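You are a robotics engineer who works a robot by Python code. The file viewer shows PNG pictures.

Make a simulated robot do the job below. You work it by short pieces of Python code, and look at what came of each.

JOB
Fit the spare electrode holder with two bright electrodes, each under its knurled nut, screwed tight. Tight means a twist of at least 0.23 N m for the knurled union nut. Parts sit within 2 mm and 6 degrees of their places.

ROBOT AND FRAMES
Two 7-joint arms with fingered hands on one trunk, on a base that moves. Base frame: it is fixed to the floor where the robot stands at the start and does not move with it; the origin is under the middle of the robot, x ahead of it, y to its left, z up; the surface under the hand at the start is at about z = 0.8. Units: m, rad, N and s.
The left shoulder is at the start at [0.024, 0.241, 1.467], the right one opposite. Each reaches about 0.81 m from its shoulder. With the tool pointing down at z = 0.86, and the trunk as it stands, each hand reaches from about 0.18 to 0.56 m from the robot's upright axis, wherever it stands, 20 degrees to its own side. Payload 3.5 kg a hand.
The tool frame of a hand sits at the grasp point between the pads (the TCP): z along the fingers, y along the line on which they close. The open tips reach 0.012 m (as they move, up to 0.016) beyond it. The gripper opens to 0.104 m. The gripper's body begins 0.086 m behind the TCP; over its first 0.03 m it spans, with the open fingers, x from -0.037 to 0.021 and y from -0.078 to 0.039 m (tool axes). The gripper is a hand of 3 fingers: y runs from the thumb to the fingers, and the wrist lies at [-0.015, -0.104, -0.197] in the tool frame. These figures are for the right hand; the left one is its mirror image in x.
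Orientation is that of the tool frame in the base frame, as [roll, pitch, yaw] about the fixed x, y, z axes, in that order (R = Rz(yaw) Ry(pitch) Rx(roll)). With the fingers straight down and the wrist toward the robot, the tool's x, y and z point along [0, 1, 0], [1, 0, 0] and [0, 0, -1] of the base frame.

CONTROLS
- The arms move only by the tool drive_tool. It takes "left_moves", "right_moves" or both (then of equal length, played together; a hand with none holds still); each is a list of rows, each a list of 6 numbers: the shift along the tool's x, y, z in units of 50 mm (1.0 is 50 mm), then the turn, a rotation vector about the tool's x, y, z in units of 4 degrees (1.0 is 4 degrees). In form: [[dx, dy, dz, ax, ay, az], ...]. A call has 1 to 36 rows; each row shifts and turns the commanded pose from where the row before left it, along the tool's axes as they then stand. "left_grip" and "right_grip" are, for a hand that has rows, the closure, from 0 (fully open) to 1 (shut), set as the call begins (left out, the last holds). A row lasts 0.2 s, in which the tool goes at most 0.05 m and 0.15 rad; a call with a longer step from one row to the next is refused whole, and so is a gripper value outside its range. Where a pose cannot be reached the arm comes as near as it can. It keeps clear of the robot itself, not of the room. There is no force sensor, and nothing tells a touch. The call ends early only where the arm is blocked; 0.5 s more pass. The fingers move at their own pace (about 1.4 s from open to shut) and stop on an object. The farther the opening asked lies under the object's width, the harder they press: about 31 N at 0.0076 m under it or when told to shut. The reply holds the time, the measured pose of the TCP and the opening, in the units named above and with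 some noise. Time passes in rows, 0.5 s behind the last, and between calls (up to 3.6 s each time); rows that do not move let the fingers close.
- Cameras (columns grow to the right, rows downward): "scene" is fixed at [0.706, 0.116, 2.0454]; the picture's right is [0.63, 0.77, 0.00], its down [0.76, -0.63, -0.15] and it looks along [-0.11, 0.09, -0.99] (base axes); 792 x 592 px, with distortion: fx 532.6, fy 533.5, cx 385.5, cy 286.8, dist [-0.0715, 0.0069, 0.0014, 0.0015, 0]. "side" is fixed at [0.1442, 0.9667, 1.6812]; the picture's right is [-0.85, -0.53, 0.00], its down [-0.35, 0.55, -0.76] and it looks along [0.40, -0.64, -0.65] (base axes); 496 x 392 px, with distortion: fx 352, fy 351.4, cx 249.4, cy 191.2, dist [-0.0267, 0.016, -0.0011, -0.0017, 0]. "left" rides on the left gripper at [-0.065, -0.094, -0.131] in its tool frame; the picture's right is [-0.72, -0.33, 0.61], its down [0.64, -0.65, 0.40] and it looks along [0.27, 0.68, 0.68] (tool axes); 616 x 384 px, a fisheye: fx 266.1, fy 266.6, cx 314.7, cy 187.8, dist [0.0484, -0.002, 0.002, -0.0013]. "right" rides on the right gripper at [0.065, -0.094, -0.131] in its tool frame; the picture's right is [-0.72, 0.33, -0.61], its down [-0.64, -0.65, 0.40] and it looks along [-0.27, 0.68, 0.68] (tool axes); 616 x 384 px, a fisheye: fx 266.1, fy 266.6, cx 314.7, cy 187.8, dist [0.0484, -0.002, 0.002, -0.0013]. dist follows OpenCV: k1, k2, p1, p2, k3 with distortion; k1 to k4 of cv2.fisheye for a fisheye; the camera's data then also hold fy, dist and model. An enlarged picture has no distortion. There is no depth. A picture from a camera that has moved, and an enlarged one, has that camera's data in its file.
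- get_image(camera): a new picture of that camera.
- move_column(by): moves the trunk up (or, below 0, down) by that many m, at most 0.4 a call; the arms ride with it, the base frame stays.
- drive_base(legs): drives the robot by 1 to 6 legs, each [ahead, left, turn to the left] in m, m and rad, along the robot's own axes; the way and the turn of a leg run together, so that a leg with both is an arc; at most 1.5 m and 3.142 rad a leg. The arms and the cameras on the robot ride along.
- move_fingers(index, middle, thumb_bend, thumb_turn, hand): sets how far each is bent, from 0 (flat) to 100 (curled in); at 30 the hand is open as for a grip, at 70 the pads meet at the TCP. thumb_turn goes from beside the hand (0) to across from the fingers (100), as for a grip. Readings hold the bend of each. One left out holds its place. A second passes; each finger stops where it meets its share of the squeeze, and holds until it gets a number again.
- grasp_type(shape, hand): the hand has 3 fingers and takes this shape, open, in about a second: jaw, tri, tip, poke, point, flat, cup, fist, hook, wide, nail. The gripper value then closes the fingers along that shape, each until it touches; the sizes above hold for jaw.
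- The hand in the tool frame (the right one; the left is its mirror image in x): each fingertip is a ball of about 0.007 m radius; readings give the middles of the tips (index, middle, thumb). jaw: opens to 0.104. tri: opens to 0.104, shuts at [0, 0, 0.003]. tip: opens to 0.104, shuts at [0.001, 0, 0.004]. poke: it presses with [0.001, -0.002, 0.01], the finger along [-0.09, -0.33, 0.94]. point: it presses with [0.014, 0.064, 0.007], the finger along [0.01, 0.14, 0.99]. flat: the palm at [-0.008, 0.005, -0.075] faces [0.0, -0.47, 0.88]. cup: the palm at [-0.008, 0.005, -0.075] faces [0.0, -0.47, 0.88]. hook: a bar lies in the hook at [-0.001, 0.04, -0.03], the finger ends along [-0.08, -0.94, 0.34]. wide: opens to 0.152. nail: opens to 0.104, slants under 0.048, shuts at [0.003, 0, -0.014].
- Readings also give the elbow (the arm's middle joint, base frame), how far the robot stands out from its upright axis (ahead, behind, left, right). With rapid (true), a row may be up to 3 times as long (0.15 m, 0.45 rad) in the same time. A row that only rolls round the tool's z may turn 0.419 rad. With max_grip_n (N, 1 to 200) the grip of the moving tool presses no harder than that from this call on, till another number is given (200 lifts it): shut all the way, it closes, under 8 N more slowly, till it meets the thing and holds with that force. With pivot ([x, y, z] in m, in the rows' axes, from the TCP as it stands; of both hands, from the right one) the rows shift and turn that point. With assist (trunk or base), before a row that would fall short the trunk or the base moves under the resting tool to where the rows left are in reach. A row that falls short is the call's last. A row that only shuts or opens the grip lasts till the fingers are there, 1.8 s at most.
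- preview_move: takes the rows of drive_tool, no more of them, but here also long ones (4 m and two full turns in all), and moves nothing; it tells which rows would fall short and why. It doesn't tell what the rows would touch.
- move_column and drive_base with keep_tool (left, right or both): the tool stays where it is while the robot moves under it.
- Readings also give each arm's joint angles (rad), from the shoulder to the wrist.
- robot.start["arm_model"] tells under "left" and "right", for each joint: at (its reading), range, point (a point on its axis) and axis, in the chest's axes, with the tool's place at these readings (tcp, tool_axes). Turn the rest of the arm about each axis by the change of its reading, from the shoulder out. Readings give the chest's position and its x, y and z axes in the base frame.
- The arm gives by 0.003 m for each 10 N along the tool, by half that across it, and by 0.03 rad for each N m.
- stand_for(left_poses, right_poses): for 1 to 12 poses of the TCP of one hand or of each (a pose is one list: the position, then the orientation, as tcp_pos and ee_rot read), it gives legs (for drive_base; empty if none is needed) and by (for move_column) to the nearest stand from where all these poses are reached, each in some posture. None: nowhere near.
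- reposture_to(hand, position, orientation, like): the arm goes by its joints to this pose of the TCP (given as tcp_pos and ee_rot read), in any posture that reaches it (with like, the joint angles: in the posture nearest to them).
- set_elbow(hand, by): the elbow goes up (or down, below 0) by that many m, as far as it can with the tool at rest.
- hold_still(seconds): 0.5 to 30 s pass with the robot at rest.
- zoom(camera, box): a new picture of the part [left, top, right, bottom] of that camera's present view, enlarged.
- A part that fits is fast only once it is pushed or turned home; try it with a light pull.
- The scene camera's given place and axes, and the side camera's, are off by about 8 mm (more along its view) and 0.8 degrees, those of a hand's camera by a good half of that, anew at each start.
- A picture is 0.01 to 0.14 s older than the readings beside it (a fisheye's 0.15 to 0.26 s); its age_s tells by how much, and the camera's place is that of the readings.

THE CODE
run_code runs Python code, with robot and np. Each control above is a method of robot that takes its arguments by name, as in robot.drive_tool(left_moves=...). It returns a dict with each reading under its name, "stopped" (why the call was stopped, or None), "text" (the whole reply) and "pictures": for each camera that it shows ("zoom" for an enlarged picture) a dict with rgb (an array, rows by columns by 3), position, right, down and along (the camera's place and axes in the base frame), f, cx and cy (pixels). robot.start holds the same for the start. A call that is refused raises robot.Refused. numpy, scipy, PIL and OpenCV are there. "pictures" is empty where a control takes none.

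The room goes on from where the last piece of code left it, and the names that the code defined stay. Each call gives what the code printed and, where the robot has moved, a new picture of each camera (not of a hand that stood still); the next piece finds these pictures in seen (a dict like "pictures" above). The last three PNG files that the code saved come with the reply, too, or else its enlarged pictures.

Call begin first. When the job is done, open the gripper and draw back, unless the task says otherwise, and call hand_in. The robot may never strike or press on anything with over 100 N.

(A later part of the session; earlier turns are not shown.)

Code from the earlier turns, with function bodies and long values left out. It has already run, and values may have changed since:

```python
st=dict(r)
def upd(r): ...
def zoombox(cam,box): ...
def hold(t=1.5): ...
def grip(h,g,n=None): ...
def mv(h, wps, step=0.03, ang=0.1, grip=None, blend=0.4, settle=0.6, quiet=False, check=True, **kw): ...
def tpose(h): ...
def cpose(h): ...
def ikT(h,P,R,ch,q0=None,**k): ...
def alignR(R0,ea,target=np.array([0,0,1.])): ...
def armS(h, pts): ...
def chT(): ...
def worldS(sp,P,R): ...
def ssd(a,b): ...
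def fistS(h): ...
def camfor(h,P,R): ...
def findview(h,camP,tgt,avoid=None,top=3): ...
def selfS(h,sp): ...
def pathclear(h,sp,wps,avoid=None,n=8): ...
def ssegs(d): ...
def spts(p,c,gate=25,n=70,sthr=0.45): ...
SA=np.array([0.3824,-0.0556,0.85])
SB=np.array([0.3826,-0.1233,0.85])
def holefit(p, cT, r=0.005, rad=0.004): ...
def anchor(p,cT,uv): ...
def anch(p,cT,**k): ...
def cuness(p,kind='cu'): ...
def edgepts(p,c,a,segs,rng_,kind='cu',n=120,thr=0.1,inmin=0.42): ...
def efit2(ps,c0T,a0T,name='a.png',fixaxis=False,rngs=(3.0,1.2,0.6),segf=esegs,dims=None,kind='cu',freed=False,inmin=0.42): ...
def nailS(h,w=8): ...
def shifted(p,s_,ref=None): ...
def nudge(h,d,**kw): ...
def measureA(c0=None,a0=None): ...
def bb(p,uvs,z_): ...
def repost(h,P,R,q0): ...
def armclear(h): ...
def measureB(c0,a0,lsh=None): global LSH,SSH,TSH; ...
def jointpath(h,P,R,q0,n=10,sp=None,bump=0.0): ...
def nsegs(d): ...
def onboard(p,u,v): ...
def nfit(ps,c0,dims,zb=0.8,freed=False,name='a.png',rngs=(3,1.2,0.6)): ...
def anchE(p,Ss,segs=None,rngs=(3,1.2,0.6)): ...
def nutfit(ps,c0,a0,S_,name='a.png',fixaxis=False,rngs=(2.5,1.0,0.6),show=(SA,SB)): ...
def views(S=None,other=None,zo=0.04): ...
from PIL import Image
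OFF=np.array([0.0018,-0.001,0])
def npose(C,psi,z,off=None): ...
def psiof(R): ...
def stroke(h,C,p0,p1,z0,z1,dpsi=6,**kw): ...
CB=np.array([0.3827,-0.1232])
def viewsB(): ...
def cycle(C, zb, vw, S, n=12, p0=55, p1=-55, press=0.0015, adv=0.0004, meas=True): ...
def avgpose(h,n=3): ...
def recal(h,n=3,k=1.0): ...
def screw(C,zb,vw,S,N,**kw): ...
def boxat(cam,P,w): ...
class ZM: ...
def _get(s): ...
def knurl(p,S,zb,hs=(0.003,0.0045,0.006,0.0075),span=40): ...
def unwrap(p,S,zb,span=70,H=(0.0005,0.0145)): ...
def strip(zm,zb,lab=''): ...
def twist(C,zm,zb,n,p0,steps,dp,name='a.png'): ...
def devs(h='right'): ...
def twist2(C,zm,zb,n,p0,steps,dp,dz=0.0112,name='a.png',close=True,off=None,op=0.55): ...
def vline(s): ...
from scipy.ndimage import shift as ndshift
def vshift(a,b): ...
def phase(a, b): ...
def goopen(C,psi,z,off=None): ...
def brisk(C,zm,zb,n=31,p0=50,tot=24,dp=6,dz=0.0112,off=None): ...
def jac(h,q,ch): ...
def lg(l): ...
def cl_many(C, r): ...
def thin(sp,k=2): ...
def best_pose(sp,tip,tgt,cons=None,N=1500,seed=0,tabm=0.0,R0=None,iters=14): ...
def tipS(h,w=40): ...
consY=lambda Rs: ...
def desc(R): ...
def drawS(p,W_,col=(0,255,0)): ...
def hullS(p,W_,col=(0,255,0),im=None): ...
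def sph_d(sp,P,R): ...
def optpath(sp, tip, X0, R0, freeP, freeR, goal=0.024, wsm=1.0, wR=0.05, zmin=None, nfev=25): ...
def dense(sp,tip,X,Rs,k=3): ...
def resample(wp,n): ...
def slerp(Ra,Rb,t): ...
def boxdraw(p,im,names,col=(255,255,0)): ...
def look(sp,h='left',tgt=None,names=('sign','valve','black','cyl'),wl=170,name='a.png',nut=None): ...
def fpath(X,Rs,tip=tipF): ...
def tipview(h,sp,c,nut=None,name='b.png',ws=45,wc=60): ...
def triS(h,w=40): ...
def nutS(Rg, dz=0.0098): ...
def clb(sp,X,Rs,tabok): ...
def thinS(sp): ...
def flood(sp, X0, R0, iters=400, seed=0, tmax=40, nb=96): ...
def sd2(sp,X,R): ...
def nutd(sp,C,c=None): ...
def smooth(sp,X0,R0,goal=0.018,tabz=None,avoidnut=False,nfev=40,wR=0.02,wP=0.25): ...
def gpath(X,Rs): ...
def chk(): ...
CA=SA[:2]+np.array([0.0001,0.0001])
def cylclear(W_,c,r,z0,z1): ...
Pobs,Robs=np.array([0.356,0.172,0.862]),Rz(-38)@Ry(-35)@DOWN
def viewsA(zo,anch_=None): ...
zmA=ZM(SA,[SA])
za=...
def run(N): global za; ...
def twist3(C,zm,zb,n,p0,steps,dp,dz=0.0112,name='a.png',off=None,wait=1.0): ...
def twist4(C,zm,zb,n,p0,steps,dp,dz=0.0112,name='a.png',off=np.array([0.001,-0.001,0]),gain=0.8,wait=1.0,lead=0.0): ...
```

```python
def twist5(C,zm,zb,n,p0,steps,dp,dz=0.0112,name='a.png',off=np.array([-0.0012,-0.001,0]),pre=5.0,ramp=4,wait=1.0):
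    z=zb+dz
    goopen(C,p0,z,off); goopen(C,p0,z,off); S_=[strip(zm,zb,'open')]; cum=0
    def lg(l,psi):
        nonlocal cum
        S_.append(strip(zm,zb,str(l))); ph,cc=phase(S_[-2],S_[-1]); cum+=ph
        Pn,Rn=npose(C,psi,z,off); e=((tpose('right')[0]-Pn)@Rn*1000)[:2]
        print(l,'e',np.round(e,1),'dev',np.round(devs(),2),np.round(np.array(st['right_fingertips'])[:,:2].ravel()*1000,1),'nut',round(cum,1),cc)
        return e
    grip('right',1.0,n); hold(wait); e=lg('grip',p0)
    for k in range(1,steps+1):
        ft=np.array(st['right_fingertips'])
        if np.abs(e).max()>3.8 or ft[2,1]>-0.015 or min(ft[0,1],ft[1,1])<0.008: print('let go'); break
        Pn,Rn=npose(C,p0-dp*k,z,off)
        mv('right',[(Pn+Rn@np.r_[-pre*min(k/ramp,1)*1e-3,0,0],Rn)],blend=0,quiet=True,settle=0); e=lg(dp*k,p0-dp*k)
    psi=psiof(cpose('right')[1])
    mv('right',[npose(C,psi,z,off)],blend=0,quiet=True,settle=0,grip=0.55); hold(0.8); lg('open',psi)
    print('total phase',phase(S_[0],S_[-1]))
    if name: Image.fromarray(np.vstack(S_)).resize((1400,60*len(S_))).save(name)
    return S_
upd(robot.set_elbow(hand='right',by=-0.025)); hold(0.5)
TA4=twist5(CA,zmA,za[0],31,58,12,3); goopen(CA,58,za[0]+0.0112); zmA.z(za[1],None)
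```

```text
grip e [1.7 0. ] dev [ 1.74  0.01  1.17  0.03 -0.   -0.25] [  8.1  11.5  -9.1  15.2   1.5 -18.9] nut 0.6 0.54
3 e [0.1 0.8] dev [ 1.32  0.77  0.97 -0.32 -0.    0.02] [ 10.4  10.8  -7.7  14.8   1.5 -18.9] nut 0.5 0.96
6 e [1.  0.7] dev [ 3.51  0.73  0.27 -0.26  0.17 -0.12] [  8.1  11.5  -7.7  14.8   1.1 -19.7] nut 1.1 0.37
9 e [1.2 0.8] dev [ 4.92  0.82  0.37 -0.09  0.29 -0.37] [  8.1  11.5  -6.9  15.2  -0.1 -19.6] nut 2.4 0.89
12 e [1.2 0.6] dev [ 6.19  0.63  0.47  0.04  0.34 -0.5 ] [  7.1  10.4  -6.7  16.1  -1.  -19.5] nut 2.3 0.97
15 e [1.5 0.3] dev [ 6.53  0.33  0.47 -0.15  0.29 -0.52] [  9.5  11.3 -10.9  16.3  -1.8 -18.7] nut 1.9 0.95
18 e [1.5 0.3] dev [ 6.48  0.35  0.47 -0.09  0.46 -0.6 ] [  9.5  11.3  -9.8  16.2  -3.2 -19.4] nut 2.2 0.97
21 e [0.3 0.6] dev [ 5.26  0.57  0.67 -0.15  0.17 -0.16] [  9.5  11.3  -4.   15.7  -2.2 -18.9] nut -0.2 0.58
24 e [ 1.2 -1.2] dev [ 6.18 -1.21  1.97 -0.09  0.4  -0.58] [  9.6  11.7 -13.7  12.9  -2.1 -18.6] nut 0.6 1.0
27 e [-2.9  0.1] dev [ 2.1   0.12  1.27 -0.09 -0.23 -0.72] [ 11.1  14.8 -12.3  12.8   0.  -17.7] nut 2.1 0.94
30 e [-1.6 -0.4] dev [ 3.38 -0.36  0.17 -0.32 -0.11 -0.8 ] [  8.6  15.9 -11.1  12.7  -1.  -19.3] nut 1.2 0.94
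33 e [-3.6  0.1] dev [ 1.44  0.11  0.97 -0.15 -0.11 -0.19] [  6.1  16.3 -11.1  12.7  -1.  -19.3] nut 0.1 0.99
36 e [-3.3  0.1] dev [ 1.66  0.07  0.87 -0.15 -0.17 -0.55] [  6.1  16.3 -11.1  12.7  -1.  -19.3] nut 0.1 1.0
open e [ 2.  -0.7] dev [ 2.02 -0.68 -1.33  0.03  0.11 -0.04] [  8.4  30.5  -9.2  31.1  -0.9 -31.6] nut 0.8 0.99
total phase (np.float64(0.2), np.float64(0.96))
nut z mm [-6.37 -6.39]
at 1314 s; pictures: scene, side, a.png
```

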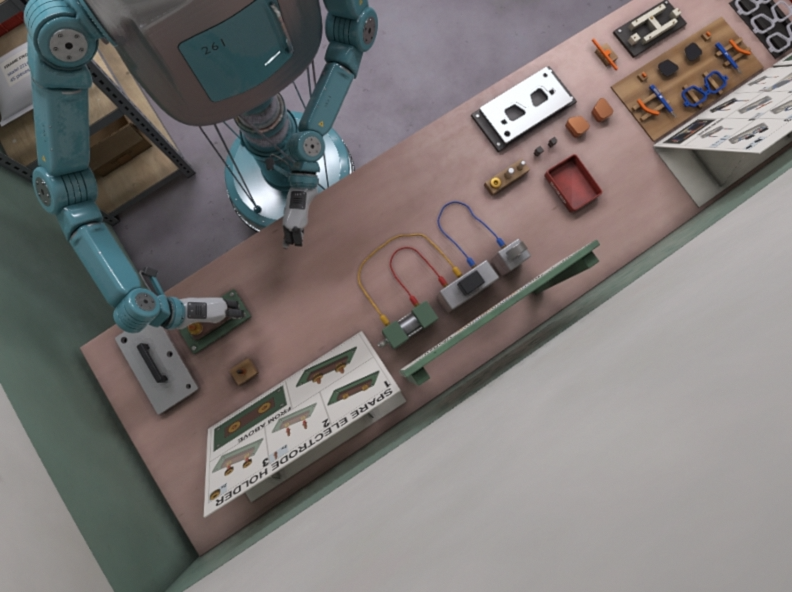

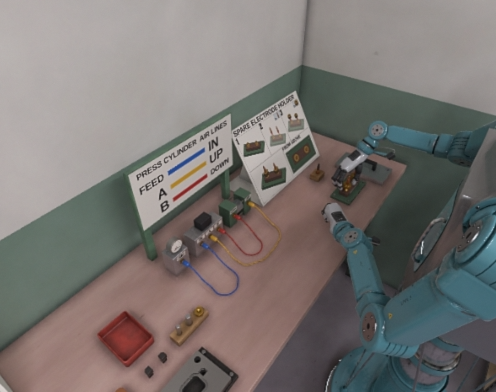

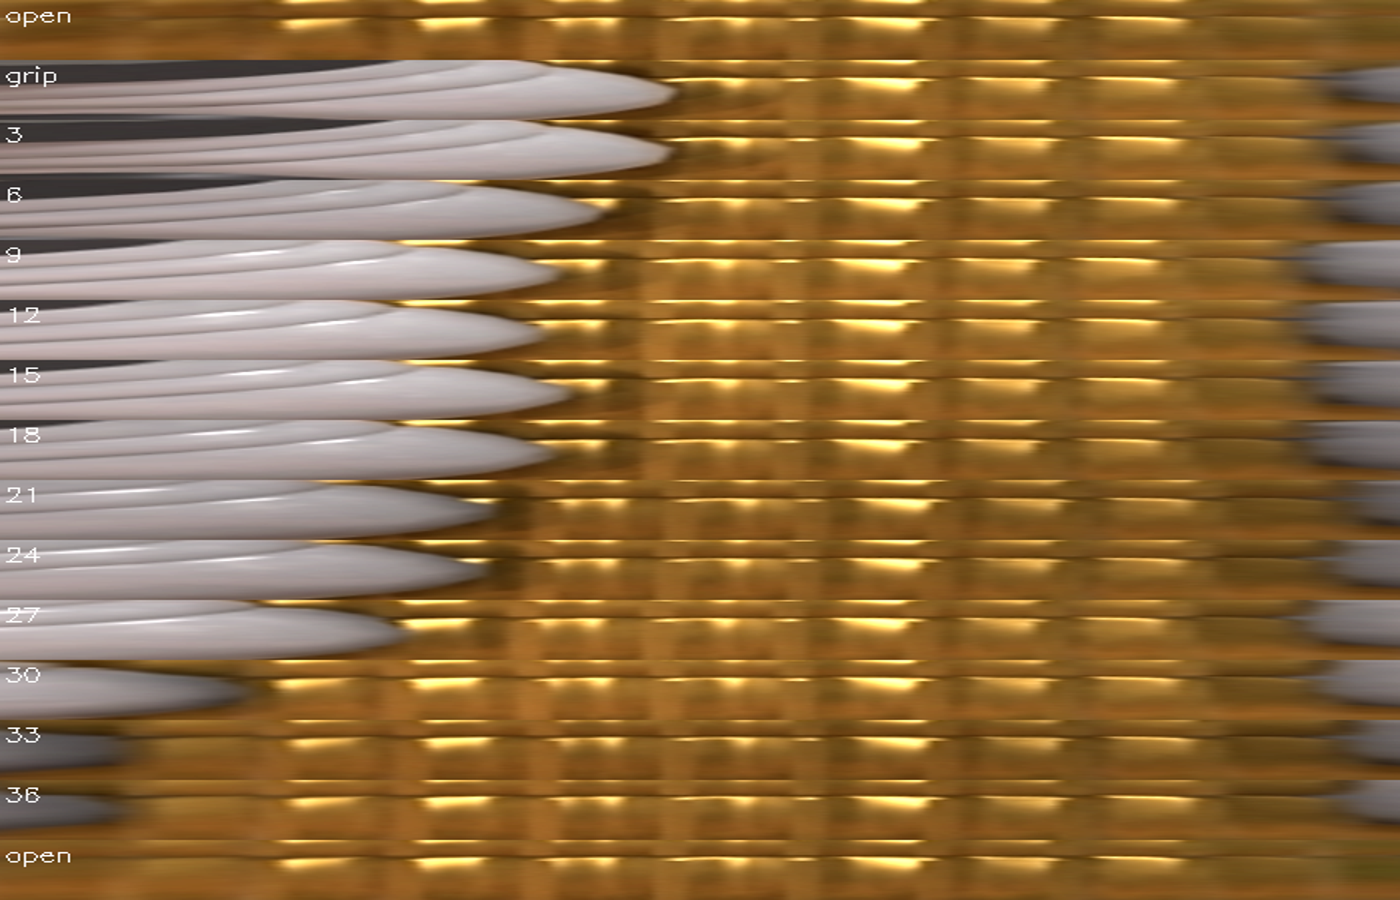

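```python
z=za[0]+0.0112
goopen(CA,50,z,np.array([0,-0.002,0])); goopen(CA,50,z,np.array([0,-0.002,0]))
for n_ in (10,20,30):
    grip('right',0.62,n_); hold(0.5); d0=devs(); q0=np.array(st['right_joint angles']); b=st['right_bend']
    r=upd(robot.move_fingers(thumb_bend=72,hand='right')); hold(1.0); d1=devs(); q1=np.array(st['right_joint angles'])
    print(n_,'defl',np.round(d1-d0,2),'thumb',st['right_fingertips'][2],st['right_bend'],np.round(q1-q0,3))
    grip('right',0.55); hold(0.5); print('   back',np.round(devs()-d0,2))
    if np.abs(d1-d0)[0]>3: break
goopen(CA,58,z); s_=strip(zmA,za[0]); print(phase(TA4[-1],s_)); zmA.z(za[1],None)
```

```text
10 defl [ 0.01 -3.39  0.    0.23  0.17  0.11] thumb [-0.0004, -0.0195, 0.004] [55.0, 55.0, 63.0, 100.0] [-0.004  0.004  0.002  0.004 -0.002 -0.003  0.003]
   back [-0.21 -1.49 -0.7   0.29 -0.29 -0.06]
20 defl [ 0.94 -5.44  0.7   0.52  0.    0.17] thumb [-0.0006, -0.0138, 0.0032] [55.0, 55.0, 68.0, 100.0] [-0.014  0.009  0.006  0.011 -0.003 -0.005  0.009]
   back [0.84 1.28 0.5  0.06 0.06 0.23]
30 defl [  2.16 -10.03  -0.1    0.8    0.23   0.06] thumb [-0.0019, -0.0112, 0.0032] [55.0, 55.0, 70.0, 100.0] [-0.012  0.011  0.006  0.01  -0.003 -0.007  0.009]
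   back [ 0.43 -0.99  0.2   0.   -0.06  0.  ]
(np.float64(-0.5), np.float64(0.97))
nut z mm [-6.38 -6.37]
at 1337 s; pictures: scene, side, 2695_zoom.png, 2696_zoom.png, 2697_zoom.png
```

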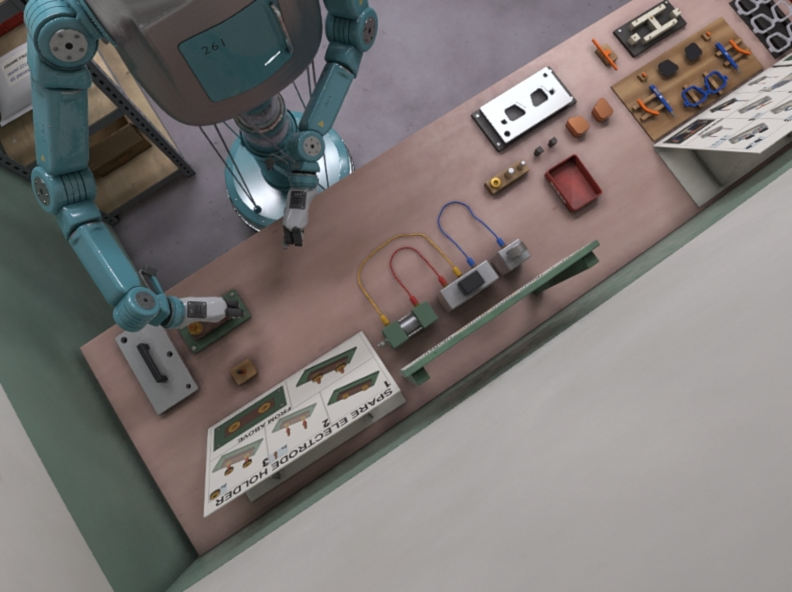

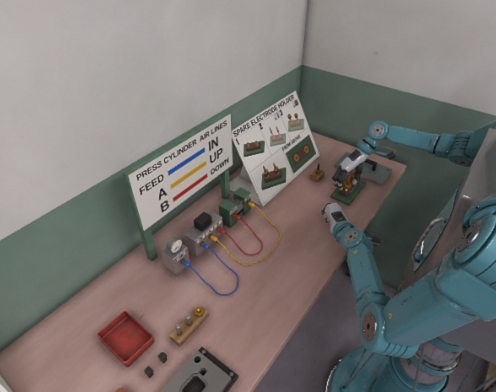

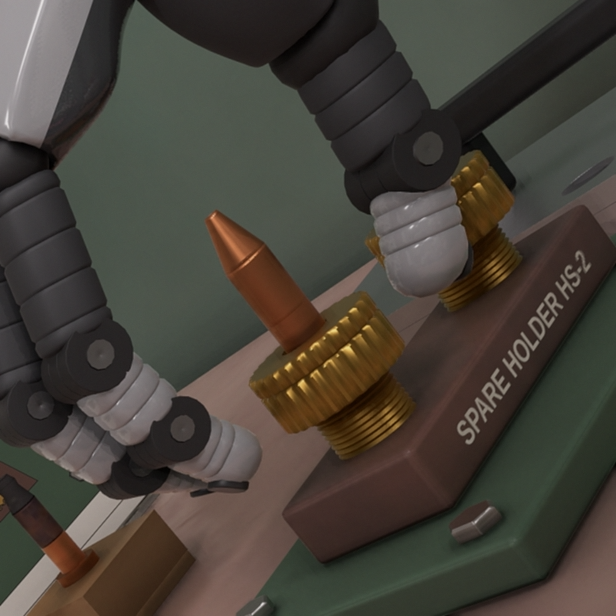

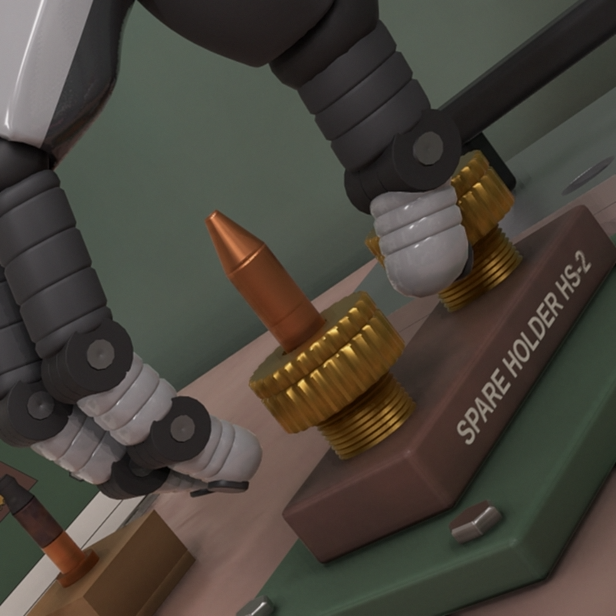

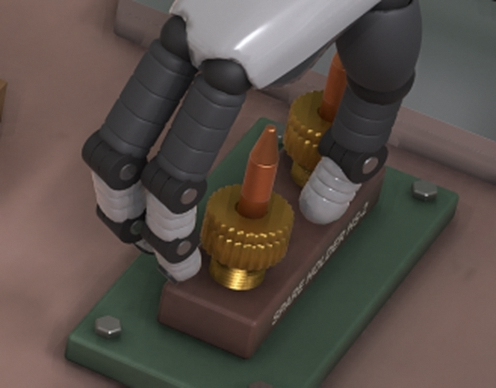

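```python
ch=chT(); qn=np.array(st['right_joint angles'])
q50,_,_=ikT('right',*npose(CA,50,z),ch,q0=qn); J=jac('right',q50,ch)
print(np.round(q50,2)); print(np.round(J,3))
dq=np.array([[-0.004,0.004,0.002,0.004,-0.002,-0.003,0.003],[-0.014,0.009,0.006,0.011,-0.003,-0.005,0.009],[-0.012,0.011,0.006,0.01,-0.003,-0.007,0.009]])
for d,n_ in zip(dq,(10,20,30)):
    x=J@d; print(n_,np.round(x[:3]*1000,1),np.round(np.degrees(x[3:]),2))
tau=J.T@np.array([0,-1,0,0,0,0]); print('tau/N',np.round(tau,3)); print('c',np.round(dq.sum(0)/60/tau,5))
for k in robot.start.keys():
    if k not in('pictures',): print(k,str(robot.start[k])[:200])
```

```text
[ 0.3   0.7  -0.24  1.39  1.24 -1.1  -0.95]
[[-0.348 -0.33  -0.312  0.065  0.13  -0.179  0.035]
 [ 0.293 -0.43  -0.034  0.257  0.144  0.122  0.012]
 [-0.417 -0.099 -0.249 -0.255 -0.086 -0.051 -0.009]
 [-0.644  0.743 -0.554 -0.539 -0.725 -0.582 -0.   ]
 [-0.765 -0.625 -0.373 -0.52   0.687 -0.649  0.602]
 [-0.     0.24   0.744 -0.662  0.05   0.489  0.799]]
10 [ 0.1 -2.5  0.1] [0.31 0.01 0.04]
20 [ 1.6 -6.3  1.1] [0.66 0.21 0.22]
30 [ 0.5 -7.1  0.4] [0.77 0.16 0.23]
tau/N [-0.293  0.43   0.034 -0.257 -0.144 -0.122 -0.012]
c [ 0.0017  0.0009  0.0069 -0.0016  0.0009  0.0021 -0.029 ]
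stopped None
text time_s: 0.0
left_tcp_pos: [0.3567, 0.2009, 1.0562]
left_ee_rot: [-3.142, 0.0, 1.57]
left_width: 0.1037
left_shape: jaw
left_bend: [30.0, 30.0, 30.0, 97.0]
left_fingertips: [[-0.0056, 0.0591, 0.0025], 
time_s 0.0
left_tcp_pos [0.3567, 0.2009, 1.0562]
left_ee_rot [-3.142, 0.0, 1.57]
left_width 0.1037
left_shape jaw
left_bend [30.0, 30.0, 30.0, 97.0]
left_fingertips [[-0.0056, 0.0591, 0.0025], [0.0105, 0.0588, 0.0037], [0.0, -0.0591, 0.0024]]
left_joint angles [-0.113, 0.394, -0.354, 2.199, 0.017, -1.353, 0.52]
left_elbow [0.0164, 0.3477, 1.1816]
right_tcp_pos [0.5435, -0.1632, 1.0847]
right_ee_rot [3.141, 0.0, 1.57]
right_width 0.1036
right_shape jaw
right_bend [30.0, 30.0, 30.0, 97.0]
right_fingertips [[0.0058, 0.0579, 0.0027], [-0.0118, 0.0591, 0.0042], [0.0004, -0.0587, 0.0021]]
right_joint angles [0.778, 0.496, -0.984, 1.529, -2.74, 1.201, -2.272]
right_elbow [0.2267, -0.3633, 1.2781]
trunk travel left (down, up) [-0.562, 0.192]
robot x, y, heading [0.0002, -0.0033, -0.002]
stands out [0.619, 0.24, 0.415, 0.44]
chest position [0.0022, -0.0014, 1.4687]
chest axes [[0.9999, 0.0, -0.01], [0.0, 1.0, 0.0], [0.01, 0.0, 0.9999]]
arm_model {'left': {'at': [-0.11397, 0.39532, -0.355, 2.19824, 0.0178, -1.35211, 0.52081], 'range': [[-1.15192, 2.96706], [-0.40143, 2.56563], [-2.56563, 2.56563], [0.03491, 2.51327], [-2.86234, 2.86234], [-2.0
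at 1337 s; pictures: none, as the robot has not moved
```

```python
def phase2(a,b):
    from scipy.ndimage import gaussian_filter1d as gf
    def pr(s):
        g=np.log(s[14:34,:].astype(float).sum(2).mean(0)+10); return gf(g,1.5)-gf(g,25)
    def ok(s):
        f=s[8:36].astype(float); return ((f[...,0]-f[...,2])/(f[...,0]+1)>0.45).mean(0)>0.9
    from scipy.ndimage import binary_erosion
    m=binary_erosion(ok(a)&ok(b),np.ones(61)); m[:190]=False; m[580:]=False
    if m.sum()<90: return 0.0,0.0
    pa,pb=pr(a),pr(b); ds=np.arange(-33,33.1,0.5)
    cs=[np.corrcoef(ndshift(pa,-d,order=1,mode='nearest')[m],pb[m])[0,1] for d in ds]
    return round(float(ds[np.argmax(cs)]*0.2),1),round(float(max(cs)),2)
def twist6(C,zm,zb,n=31,p0=58,steps=14,dp=3,dz=0.0112,off=np.array([0.0005,-0.001,0]),bias=1.0,gain=0.8,verbose=False):
    z=zb+dz
    if st['right_joint angles'][2]<-0.5: upd(robot.set_elbow(hand='right',by=-0.03)); hold(0.5)
    goopen(C,p0,z,off); goopen(C,p0,z,off); S_=[strip(zm,zb,'open')]; cum=0; corr=0; log=[]
    def lg(l,psi):
        nonlocal cum
        S_.append(strip(zm,zb,str(l))); ph,cc=phase2(S_[-2],S_[-1]); cum+=ph
        Pn,Rn=npose(C,psi,z,off); e=((tpose('right')[0]-Pn)@Rn*1000)[:2]; log.append((round(e[0],1),round(cum,1)))
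        if verbose: print(l,'e',np.round(e,1),'dev',np.round(devs(),2),np.round(np.array(st['right_fingertips'])[:,:2].ravel()*1000,1),'nut',round(cum,1),cc)
        return e
    grip('right',1.0,n); hold(1.0); e=lg('grip',p0)
    for k in range(1,steps+1):
        ft=np.array(st['right_fingertips'])
        if np.abs(e).max()>3.6 or ft[2,1]>-0.015 or min(ft[0,1],ft[1,1])<0.008: break
        corr=float(np.clip(corr-gain*(e[0]-bias)-0.6,-4,3))
        Pn,Rn=npose(C,p0-dp*k,z,off)
        mv('right',[(Pn+Rn@np.r_[corr*1e-3,0,0],Rn)],blend=0,quiet=True,settle=0); e=lg(dp*k,p0-dp*k)
    psi=psiof(cpose('right')[1])
    mv('right',[npose(C,psi,z,off)],blend=0,quiet=True,settle=0,grip=0.55); hold(0.8); lg('open',psi)
    print('p0',p0,'dz',dz,'n',n,'e',[float(a) for a,b in log],'\n  nut',[float(b) for a,b in log],'total phase',phase2(S_[0],S_[-1]))
    goopen(C,58,zb+0.0112); zm.z(zb,None)
    return S_
for p0,dz_ in ((60,0.0112),(56,0.0100),(53,0.0122)):
    S_=twist6(CA,zmA,za[0],p0=p0,dz=dz_)
```

```text
p0 60 dz 0.0112 n 31 e [-0.0, 0.4, 1.5, 2.0, 1.6, 1.8, 2.2, 2.2, 0.8, 1.1, -0.8, -1.3, 0.9, 1.4, 1.2, 1.0] 
  nut [-0.2, 0.4, 0.1, 0.8, 0.4, 1.0, 0.5, 2.1, 1.2, 0.7, 4.6, 3.5, 3.7, 3.9, 4.0, 3.3] total phase (3.2, 0.98)
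nut z mm [-6.41 -6.32]
p0 56 dz 0.01 n 31 e [0.5, 0.8, 0.8, 1.4, 1.6, 1.2, 1.4, 1.7, 2.0, 1.6, -0.8, -0.8, -1.2, -1.3, -1.4, 0.2] 
  nut [0.6, 0.8, 1.4, 0.1, 0.6, 1.4, 0.9, 0.9, 1.0, 0.2, 2.4, 1.1, 2.1, 2.0, 2.0, 2.0] total phase (0.3, 1.0)
nut z mm [-6.42 -6.32]
p0 53 dz 0.0122 n 31 e [1.3, 1.6, 0.2, 0.6, 0.8, 1.3, 1.7, 2.9, 4.3, -0.2] 
  nut [0.6, 0.5, 0.6, 1.6, 0.4, -0.5, -0.6, -0.4, 0.2, 0.3] total phase (0.2, 0.97)
nut z mm [-6.44 -6.36]
at 1397 s; pictures: scene, side, 2878_zoom.png, 2886_zoom.png, 2887_zoom.png
```

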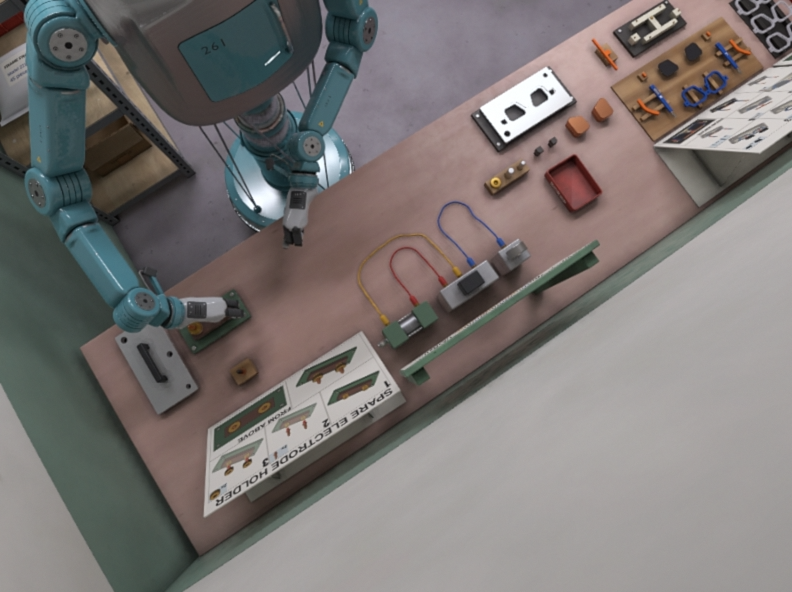

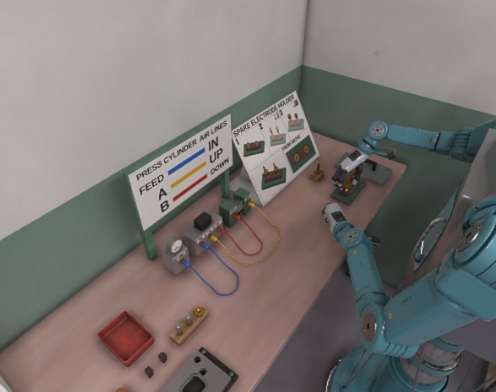

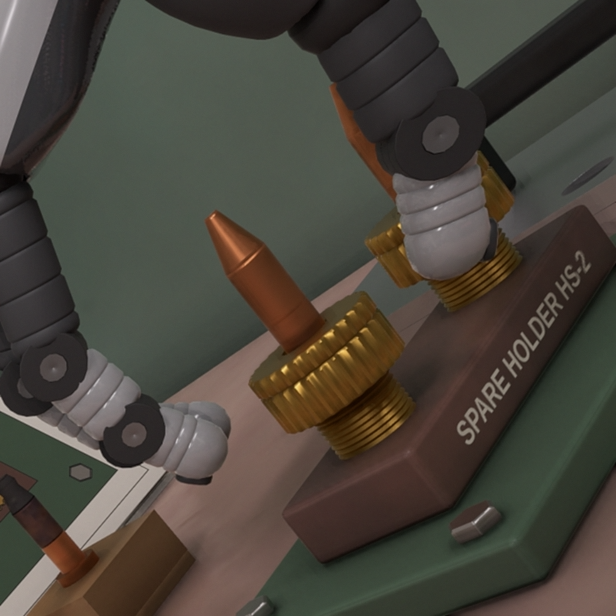

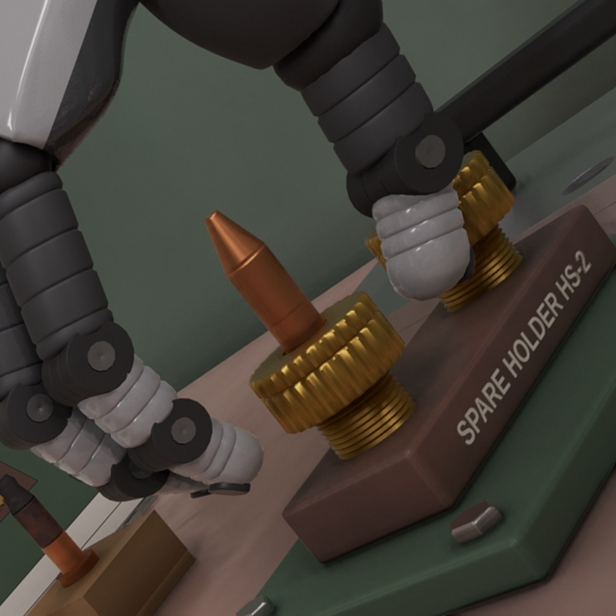

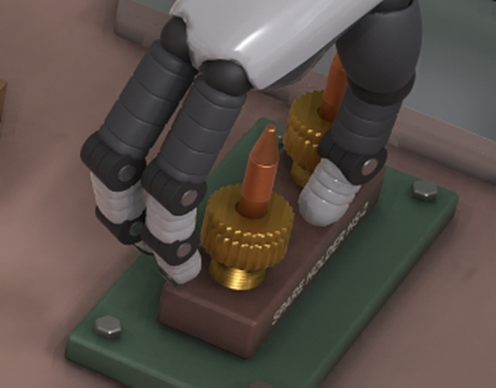

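```python
def thumbtest(C,zm,zb,n=30,psi=50,N=9,dx=0.0015,x0=0.0):
    z=zb+0.0112; off=np.array([x0,-0.004,0])
    goopen(C,psi,z,np.array([0,-0.001,0])); s0=strip(zm,zb)
    grip('right',0.55,n); upd(robot.move_fingers(index=44,middle=44,hand='right'))
    mv('right',[npose(C,psi,z,off)],blend=0,quiet=True); recal('right',1,0.8); mv('right',[npose(C,psi,z,off)],blend=0,quiet=True); d0=devs()
    upd(robot.move_fingers(thumb_bend=76,hand='right')); hold(1.0)
    Pn,Rn=npose(C,psi,z,off); S_=[s0]; cum=0
    for k in range(N+1):
        if k: mv('right',[(Pn+Rn@np.r_[dx*k,0,0],Rn)],blend=0,quiet=True,settle=0)
        d=devs()-d0*0.5; P,R=tpose('right'); c=R.T@(np.r_[C[:2],P[2]]-P); t=np.array(st['right_fingertips'][2]); v=t[:2]-c[:2]
        phi=np.arctan2(v[0],-v[1]); F=-d[:2]/0.29
        S_.append(strip(zm,zb)); cum+=phase2(S_[-2],S_[-1])[0]
        print(k,'dev',np.round(d,2),'thumb',np.round(t[:2]*1000,1),'phi',round(np.degrees(phi)),'r',round(np.linalg.norm(v)*1000,1),'F',np.round(F,1),'tau',round(0.0145*(np.sin(phi)*F[1]+np.cos(phi)*F[0]),3),'nut',round(cum,1))
        if np.degrees(phi)>35: break
    grip('right',0.55); mv('right',[npose(C,psi,z,np.array([0,-0.001,0]))],blend=0,quiet=True)
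    goopen(C,psi,z,np.array([0,-0.001,0])); print('phase',phase2(s0,strip(zm,zb)))
thumbtest(CA,zmA,za[0],N=7)
```

```text
0 dev [  0.43 -10.62  -0.61   1.05   0.09   0.17] thumb [  1.2 -11.8] phi 6 r 18.0 F [-1.5 36.6] tau 0.038 nut -3.8
1 dev [  0.06 -11.04  -0.31   1.05   0.09   0.17] thumb [ -1.3 -11.2] phi 2 r 17.7 F [-0.2 38.1] tau 0.017 nut -3.8
2 dev [ -0.31 -10.47  -0.61   1.05   0.03   0.23] thumb [ -2.1 -12.5] phi 3 r 18.4 F [ 1.1 36.1] tau 0.043 nut -3.9
3 dev [ -1.24 -10.32  -0.61   1.05   0.03   0.23] thumb [ -2.1 -12.5] phi 5 r 18.3 F [ 4.3 35.6] tau 0.105 nut -3.8
4 dev [ -0.62 -10.46   1.39   1.11  -0.14   0.29] thumb [ -4.4 -12.5] phi 4 r 18.5 F [ 2.1 36.1] tau 0.069 nut -3.7
5 dev [-1.63 -9.11 -0.11  1.05 -0.08  0.23] thumb [ -4.4 -12.5] phi 6 r 17.2 F [ 5.6 31.4] tau 0.13 nut -3.9
6 dev [ -2.49 -10.73   0.59   1.05  -0.08   0.23] thumb [ -5.5 -13.3] phi 4 r 19.5 F [ 8.6 37. ] tau 0.162 nut -4.2
7 dev [-1.09 -9.95  1.09  0.94 -0.08  0.23] thumb [ -5.7 -12. ] phi 13 r 17.9 F [ 3.8 34.3] tau 0.167 nut -4.4
phase (-0.3, 1.0)
at 1414 s; pictures: scene, right, side, 2926_zoom.png, 2929_zoom.png, 2938_zoom.png
```

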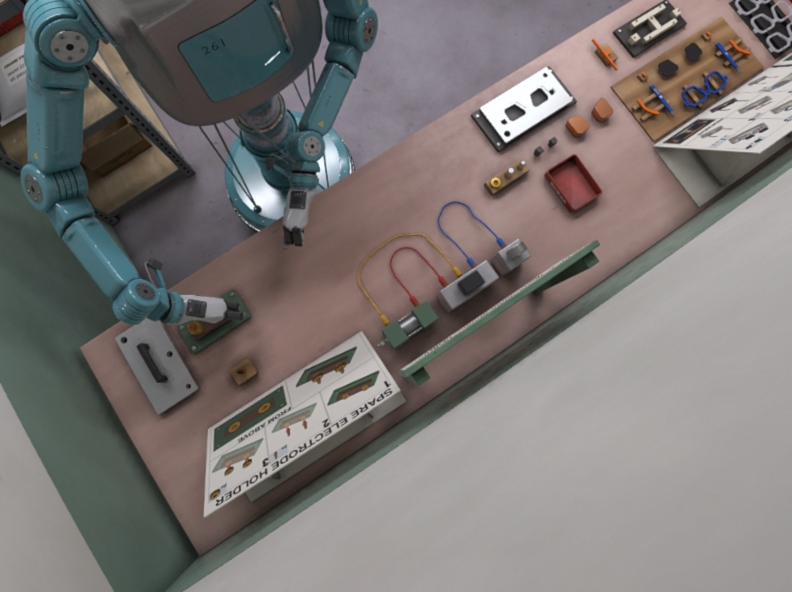

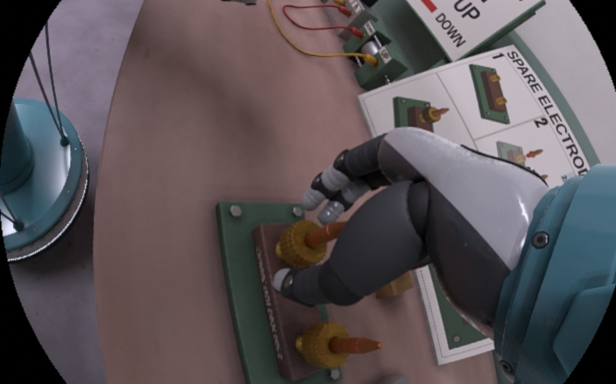

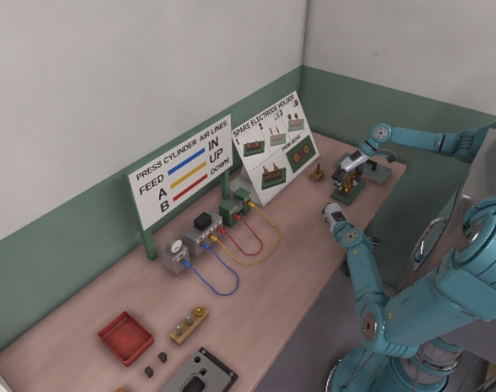

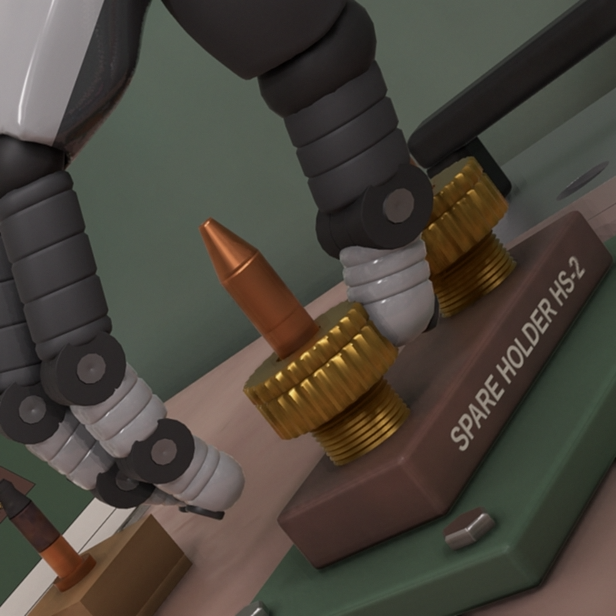

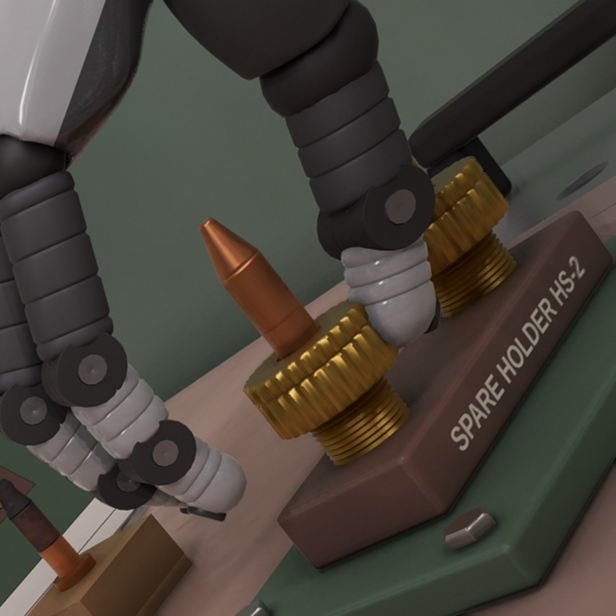

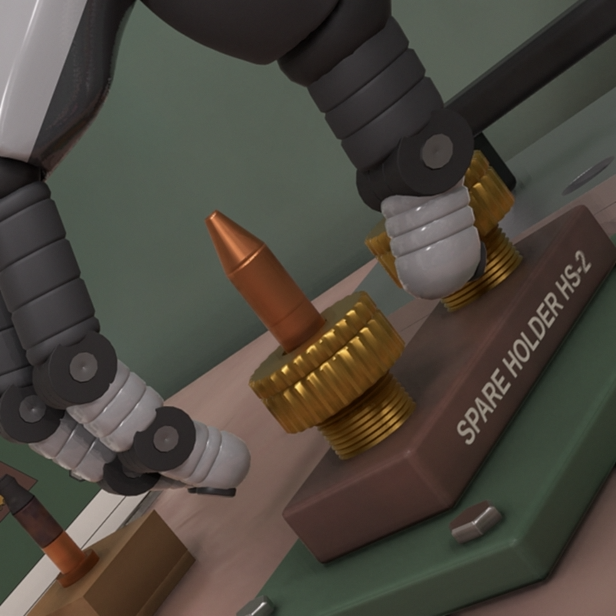

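```python
thumbtest(CA,zmA,za[0],N=9,x0=-0.0055)
```

```text
0 dev [  0.86 -11.03   1.74   0.88  -0.    -0.11] thumb [ 2.1 -9. ] phi 27 r 18.4 F [-3. 38.] tau 0.213 nut 6.5
1 dev [ -0.63 -12.16   0.84   0.88  -0.    -0.11] thumb [  1.7 -10.3] phi 23 r 20.4 F [ 2.2 41.9] tau 0.267 nut 6.4
2 dev [-0.38 -9.4   1.44  0.88 -0.   -0.11] thumb [  1.7 -10.3] phi 31 r 18.8 F [ 1.3 32.4] tau 0.26 nut 6.6
3 dev [-0.81 -9.75  0.74  0.88 -0.   -0.11] thumb [ 0.3 -8.7] phi 32 r 17.5 F [ 2.8 33.6] tau 0.296 nut 6.2
4 dev [-0.48 -9.6   2.34  0.88 -0.06 -0.05] thumb [ 0.3 -8.7] phi 37 r 18.5 F [ 1.6 33.1] tau 0.311 nut 6.0
phase (0.2, 1.0)
at 1427 s; pictures: scene, side, 2965_zoom.png, 2968_zoom.png, 2977_zoom.png
```

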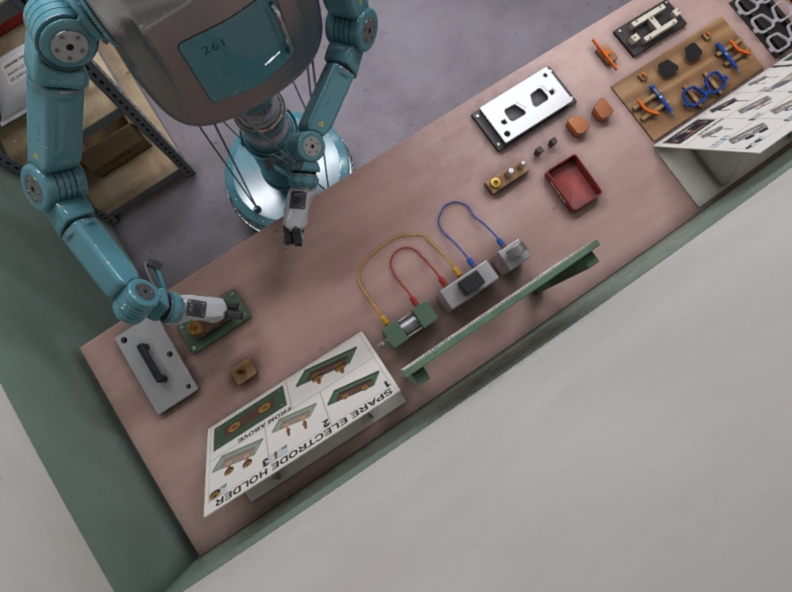

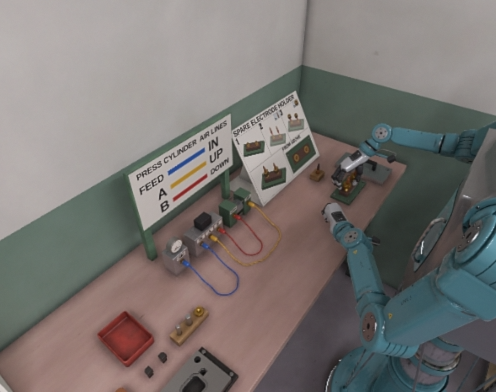

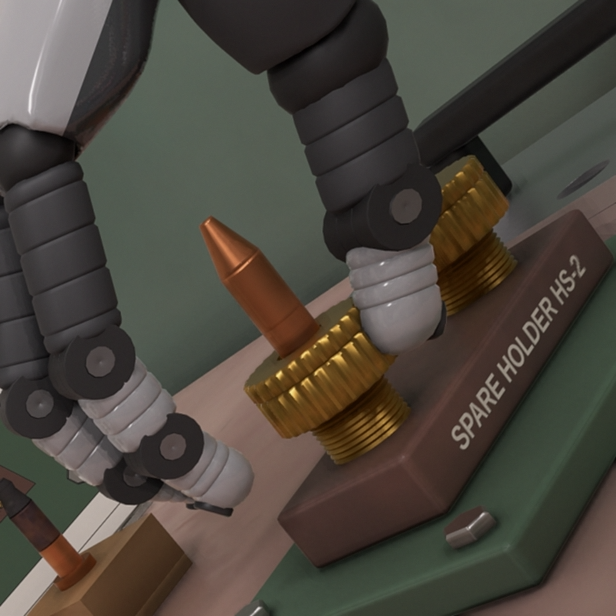

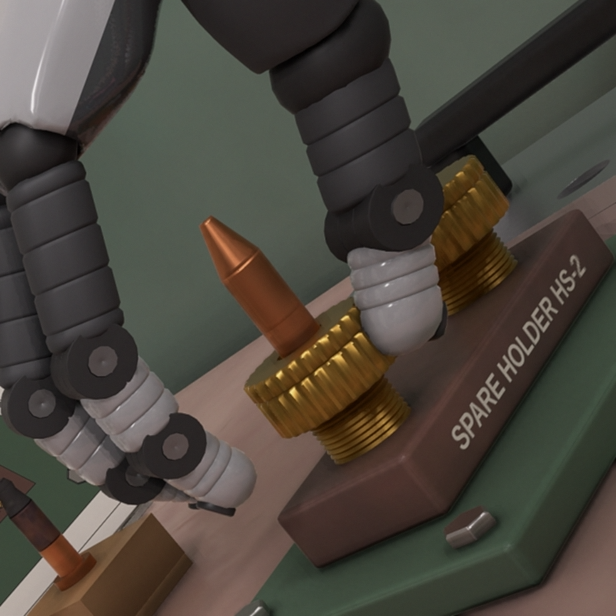

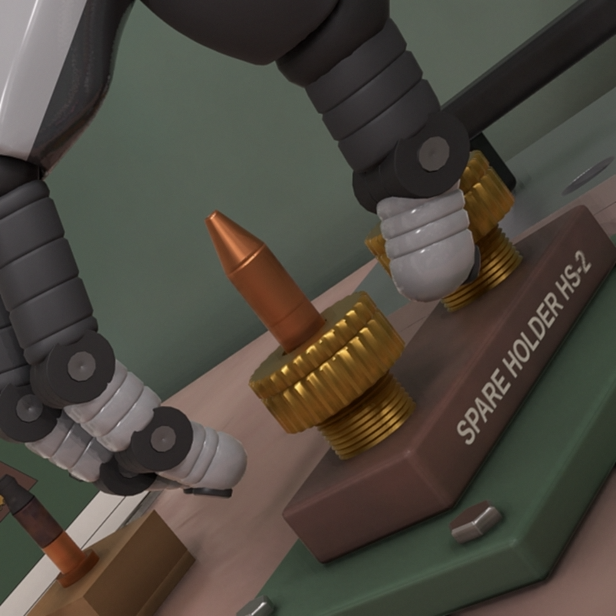

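```python
def thumbtest(C,zm,zb,n=31,psi=50,N=9,dx=0.0015,x0=0.0,y0=-0.004,phimax=48,tb=78):
    z=zb+0.0112; off=np.array([x0,y0,0]); o0=np.array([0,-0.001,0])
    goopen(C,psi,z,o0); s0=strip(zm,zb)
    grip('right',0.55,n); upd(robot.move_fingers(index=42,middle=42,hand='right'))
    mv('right',[npose(C,psi,z,off)],blend=0,quiet=True); recal('right',1,0.8); mv('right',[npose(C,psi,z,off)],blend=0,quiet=True); d0=devs()
    upd(robot.move_fingers(thumb_bend=tb,hand='right')); hold(1.0)
    Pn,Rn=npose(C,psi,z,off); S_=[s0]; cum=0
    for k in range(N+1):
        if k: mv('right',[(Pn+Rn@np.r_[dx*k,0,0],Rn)],blend=0,quiet=True,settle=0)
        d=devs()-d0*0.5; P,R=tpose('right'); c=R.T@(np.r_[C[:2],P[2]]-P); t=np.array(st['right_fingertips'][2]); v=t[:2]-c[:2]
        phi=np.arctan2(v[0],-v[1]); F=-d[:2]/0.33
        S_.append(strip(zm,zb,str(k))); cum+=phase2(S_[-2],S_[-1])[0]
        print(k,'dev',np.round(d,2),'thumb',np.round(t[:2]*1000,1),st['right_bend'][2],'phi',round(np.degrees(phi)),'r',round(np.linalg.norm(v)*1000,1),'F',np.round(F,1),'tau',round(0.0145*(np.sin(phi)*F[1]+np.cos(phi)*F[0]),3),'nut',round(cum,1))
        if np.degrees(phi)>phimax: break
    upd(robot.move_fingers(thumb_bend=50,hand='right')); mv('right',[npose(C,psi,z,o0)],blend=0,quiet=True); grip('right',0.55)
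    goopen(C,psi,z,o0); S_.append(strip(zm,zb,'open')); print('phase',phase2(s0,S_[-1]))
    Image.fromarray(np.vstack(S_)).resize((1400,60*len(S_))).save('a.png')
thumbtest(CA,zmA,za[0],N=8,x0=-0.0065); goopen(CA,58,za[0]+0.0112); zmA.z(za[0],None)
```

```text
0 dev [  1.67 -10.64   2.09   0.99  -0.    -0.03] thumb [ 1.7 -8.1] 74.0 phi 34 r 17.8 F [-5.1 32.2] tau 0.198 nut -5.2
1 dev [ -0.6  -11.98   1.89   0.99  -0.    -0.03] thumb [ 1.7 -8.1] 74.0 phi 29 r 18.6 F [ 1.8 36.3] tau 0.281 nut -5.3
2 dev [ -0.84 -10.99   1.19   0.93  -0.17   0.03] thumb [-0.2 -7.9] 74.0 phi 29 r 17.2 F [ 2.5 33.3] tau 0.269 nut -5.5
3 dev [ -1.06 -11.69   1.09   0.93  -0.17   0.03] thumb [-0.6 -7.6] 74.0 phi 31 r 18.0 F [ 3.2 35.4] tau 0.306 nut -6.2
4 dev [ -1.71 -11.83   1.59   0.82  -0.17   0.15] thumb [-1.  -8.7] 75.0 phi 30 r 19.3 F [ 5.2 35.8] tau 0.328 nut -6.5
5 dev [ -1.45 -10.9    1.29   0.88  -0.11   0.26] thumb [-2.2 -7.1] 75.0 phi 36 r 17.5 F [ 4.4 33. ] tau 0.334 nut -6.4
6 dev [-0.58 -1.7  -0.31 -0.04 -0.06  0.15] thumb [ 0.5 22.3] 81.0 phi 148 r 28.9 F [1.8 5.1] tau 0.018 nut -13.0
phase (0.0, 1.0)
nut z mm [-6.43 -6.35]
at 1445 s; pictures: scene, right, side, a.png
```

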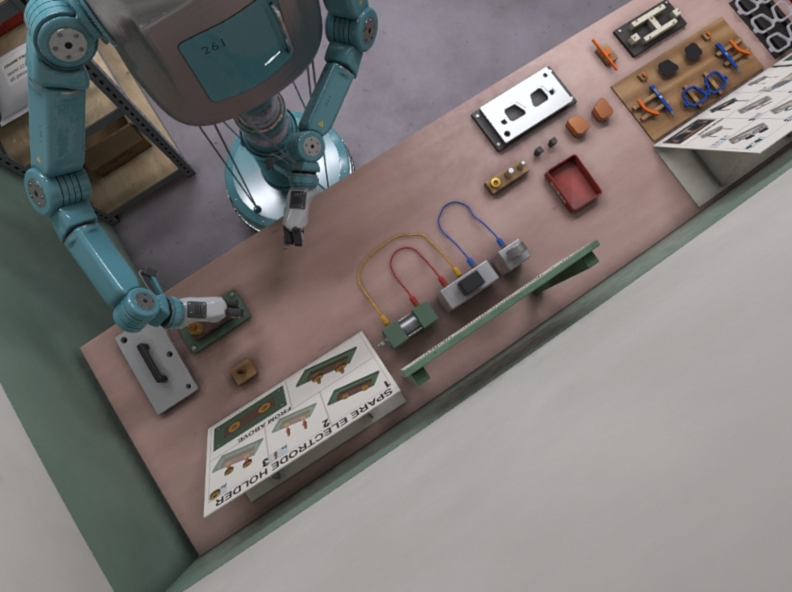

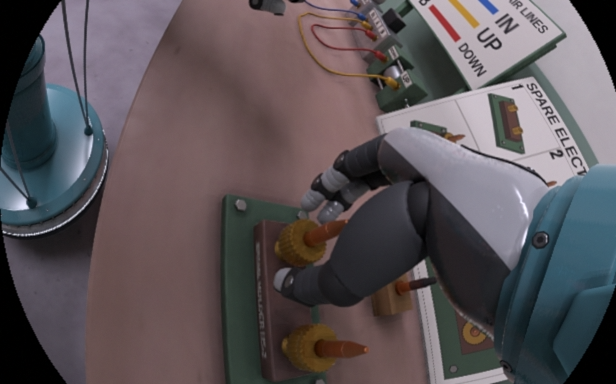

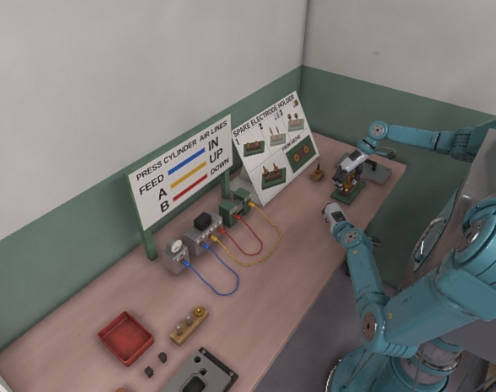

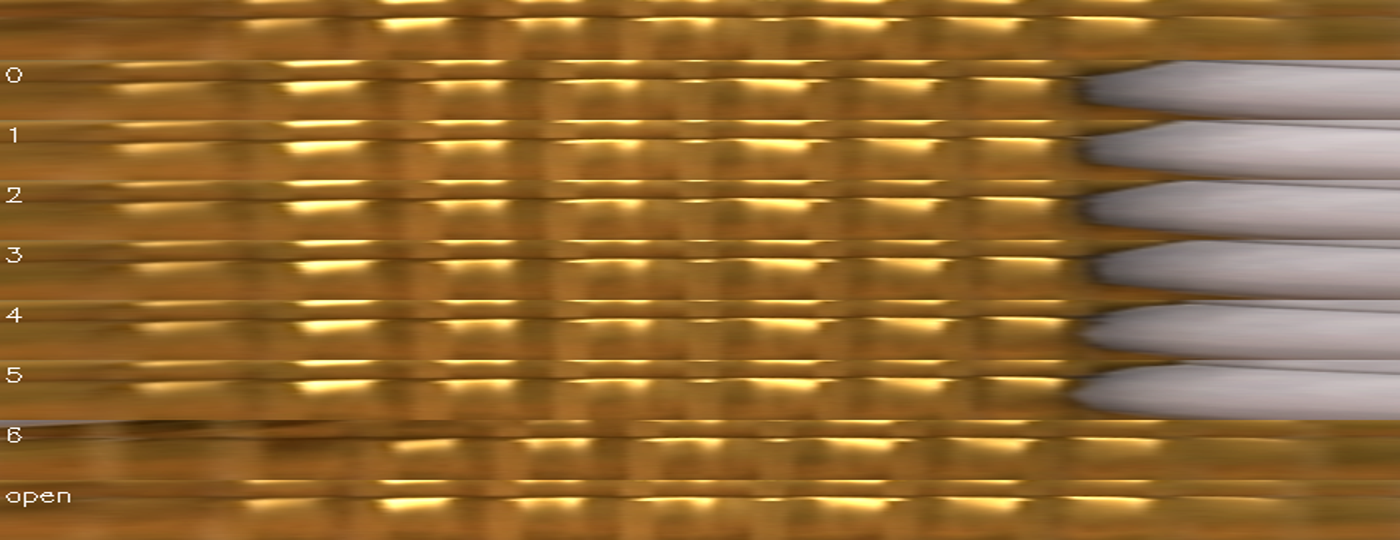

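```python
goopen(CA,10,za[0]+0.0112)
mv('right',[npose(CA,10,0.925)],step=0.01); mv('right',[npose(CB,10,0.925)],step=0.015)
mv('left',[(np.array([0.356,0.112,0.862]),Robs)],step=0.015)
for psi,o_ in ((50,OFF),(45,OFF),(10,np.array([-0.016,-0.004,0]))):
    W_=worldS(triS('right',46 if psi>20 else 70),*npose(CB,psi,0.855,o_)); print(psi,round(1000*cylclear(W_,SA,0.0148,0.8435,0.858),1),round(1000*cylclear(W_,SA,0.005,0.85,0.896),1),round(1000*ssd(W_,selfS('left',fistS('left')))))
hold(0.6)
zmB=ZM(SB,[SB]); zb_=zmB.z(SB[2]-0.0065)
mv('right',[npose(CB,10,0.875)],step=0.01); mv('right',[npose(CB,10,0.855)],step=0.005)
Image.fromarray(zoombox('left',zmB.bl)['rgb']).save('b.png')
```

```text
right T [ 0.3833 -0.0568  0.9247] dev mm [-0.5  0.3 -0.3] deg [0.04 0.1  0.  ] w 0.0469 q [0.129, 0.723, -0.119, 1.869, 0.67, -1.143, 0.124] elbT [ 0.0104 -0.1534  1.0835]
right T [ 0.3821 -0.1232  0.9268] dev mm [-1.9  1.6  1.8] deg [-0.02  0.09  0.06] w 0.0469 q [0.096, 0.829, -0.026, 1.74, 0.86, -1.058, -0.035] elbT [ 0.0034 -0.1761  1.1059]
left T [0.3551 0.112  0.8606] dev mm [-0.9 -0.  -1.4] deg [0.16 0.11 0.05] w 0.0961 q [0.358, -0.072, -1.096, 1.237, -0.834, -0.422, 1.155] elbT [0.0651 0.4802 1.0286]
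50 16.3 21.8 169
45 19.1 25.2 172
10 32.0 39.3 163
nut z mm [-5.99 -6.57]
right T [ 0.384  -0.1247  0.8742] dev mm [ 0.   0.1 -0.8] deg [-0.02  0.09  0.06] w 0.0469 q [0.101, 0.763, -0.082, 1.599, 0.836, -0.935, -0.119] elbT [ 0.0051 -0.1585  1.093 ]
right T [ 0.3845 -0.1245  0.8537] dev mm [ 0.5  0.3 -1.3] deg [0.1  0.11 0.06] w 0.0469 q [0.105, 0.737, -0.101, 1.539, 0.833, -0.887, -0.155] elbT [ 0.0081 -0.1543  1.0854]
at 1460 s; pictures: scene, right, left, side, a.png, b.png
```

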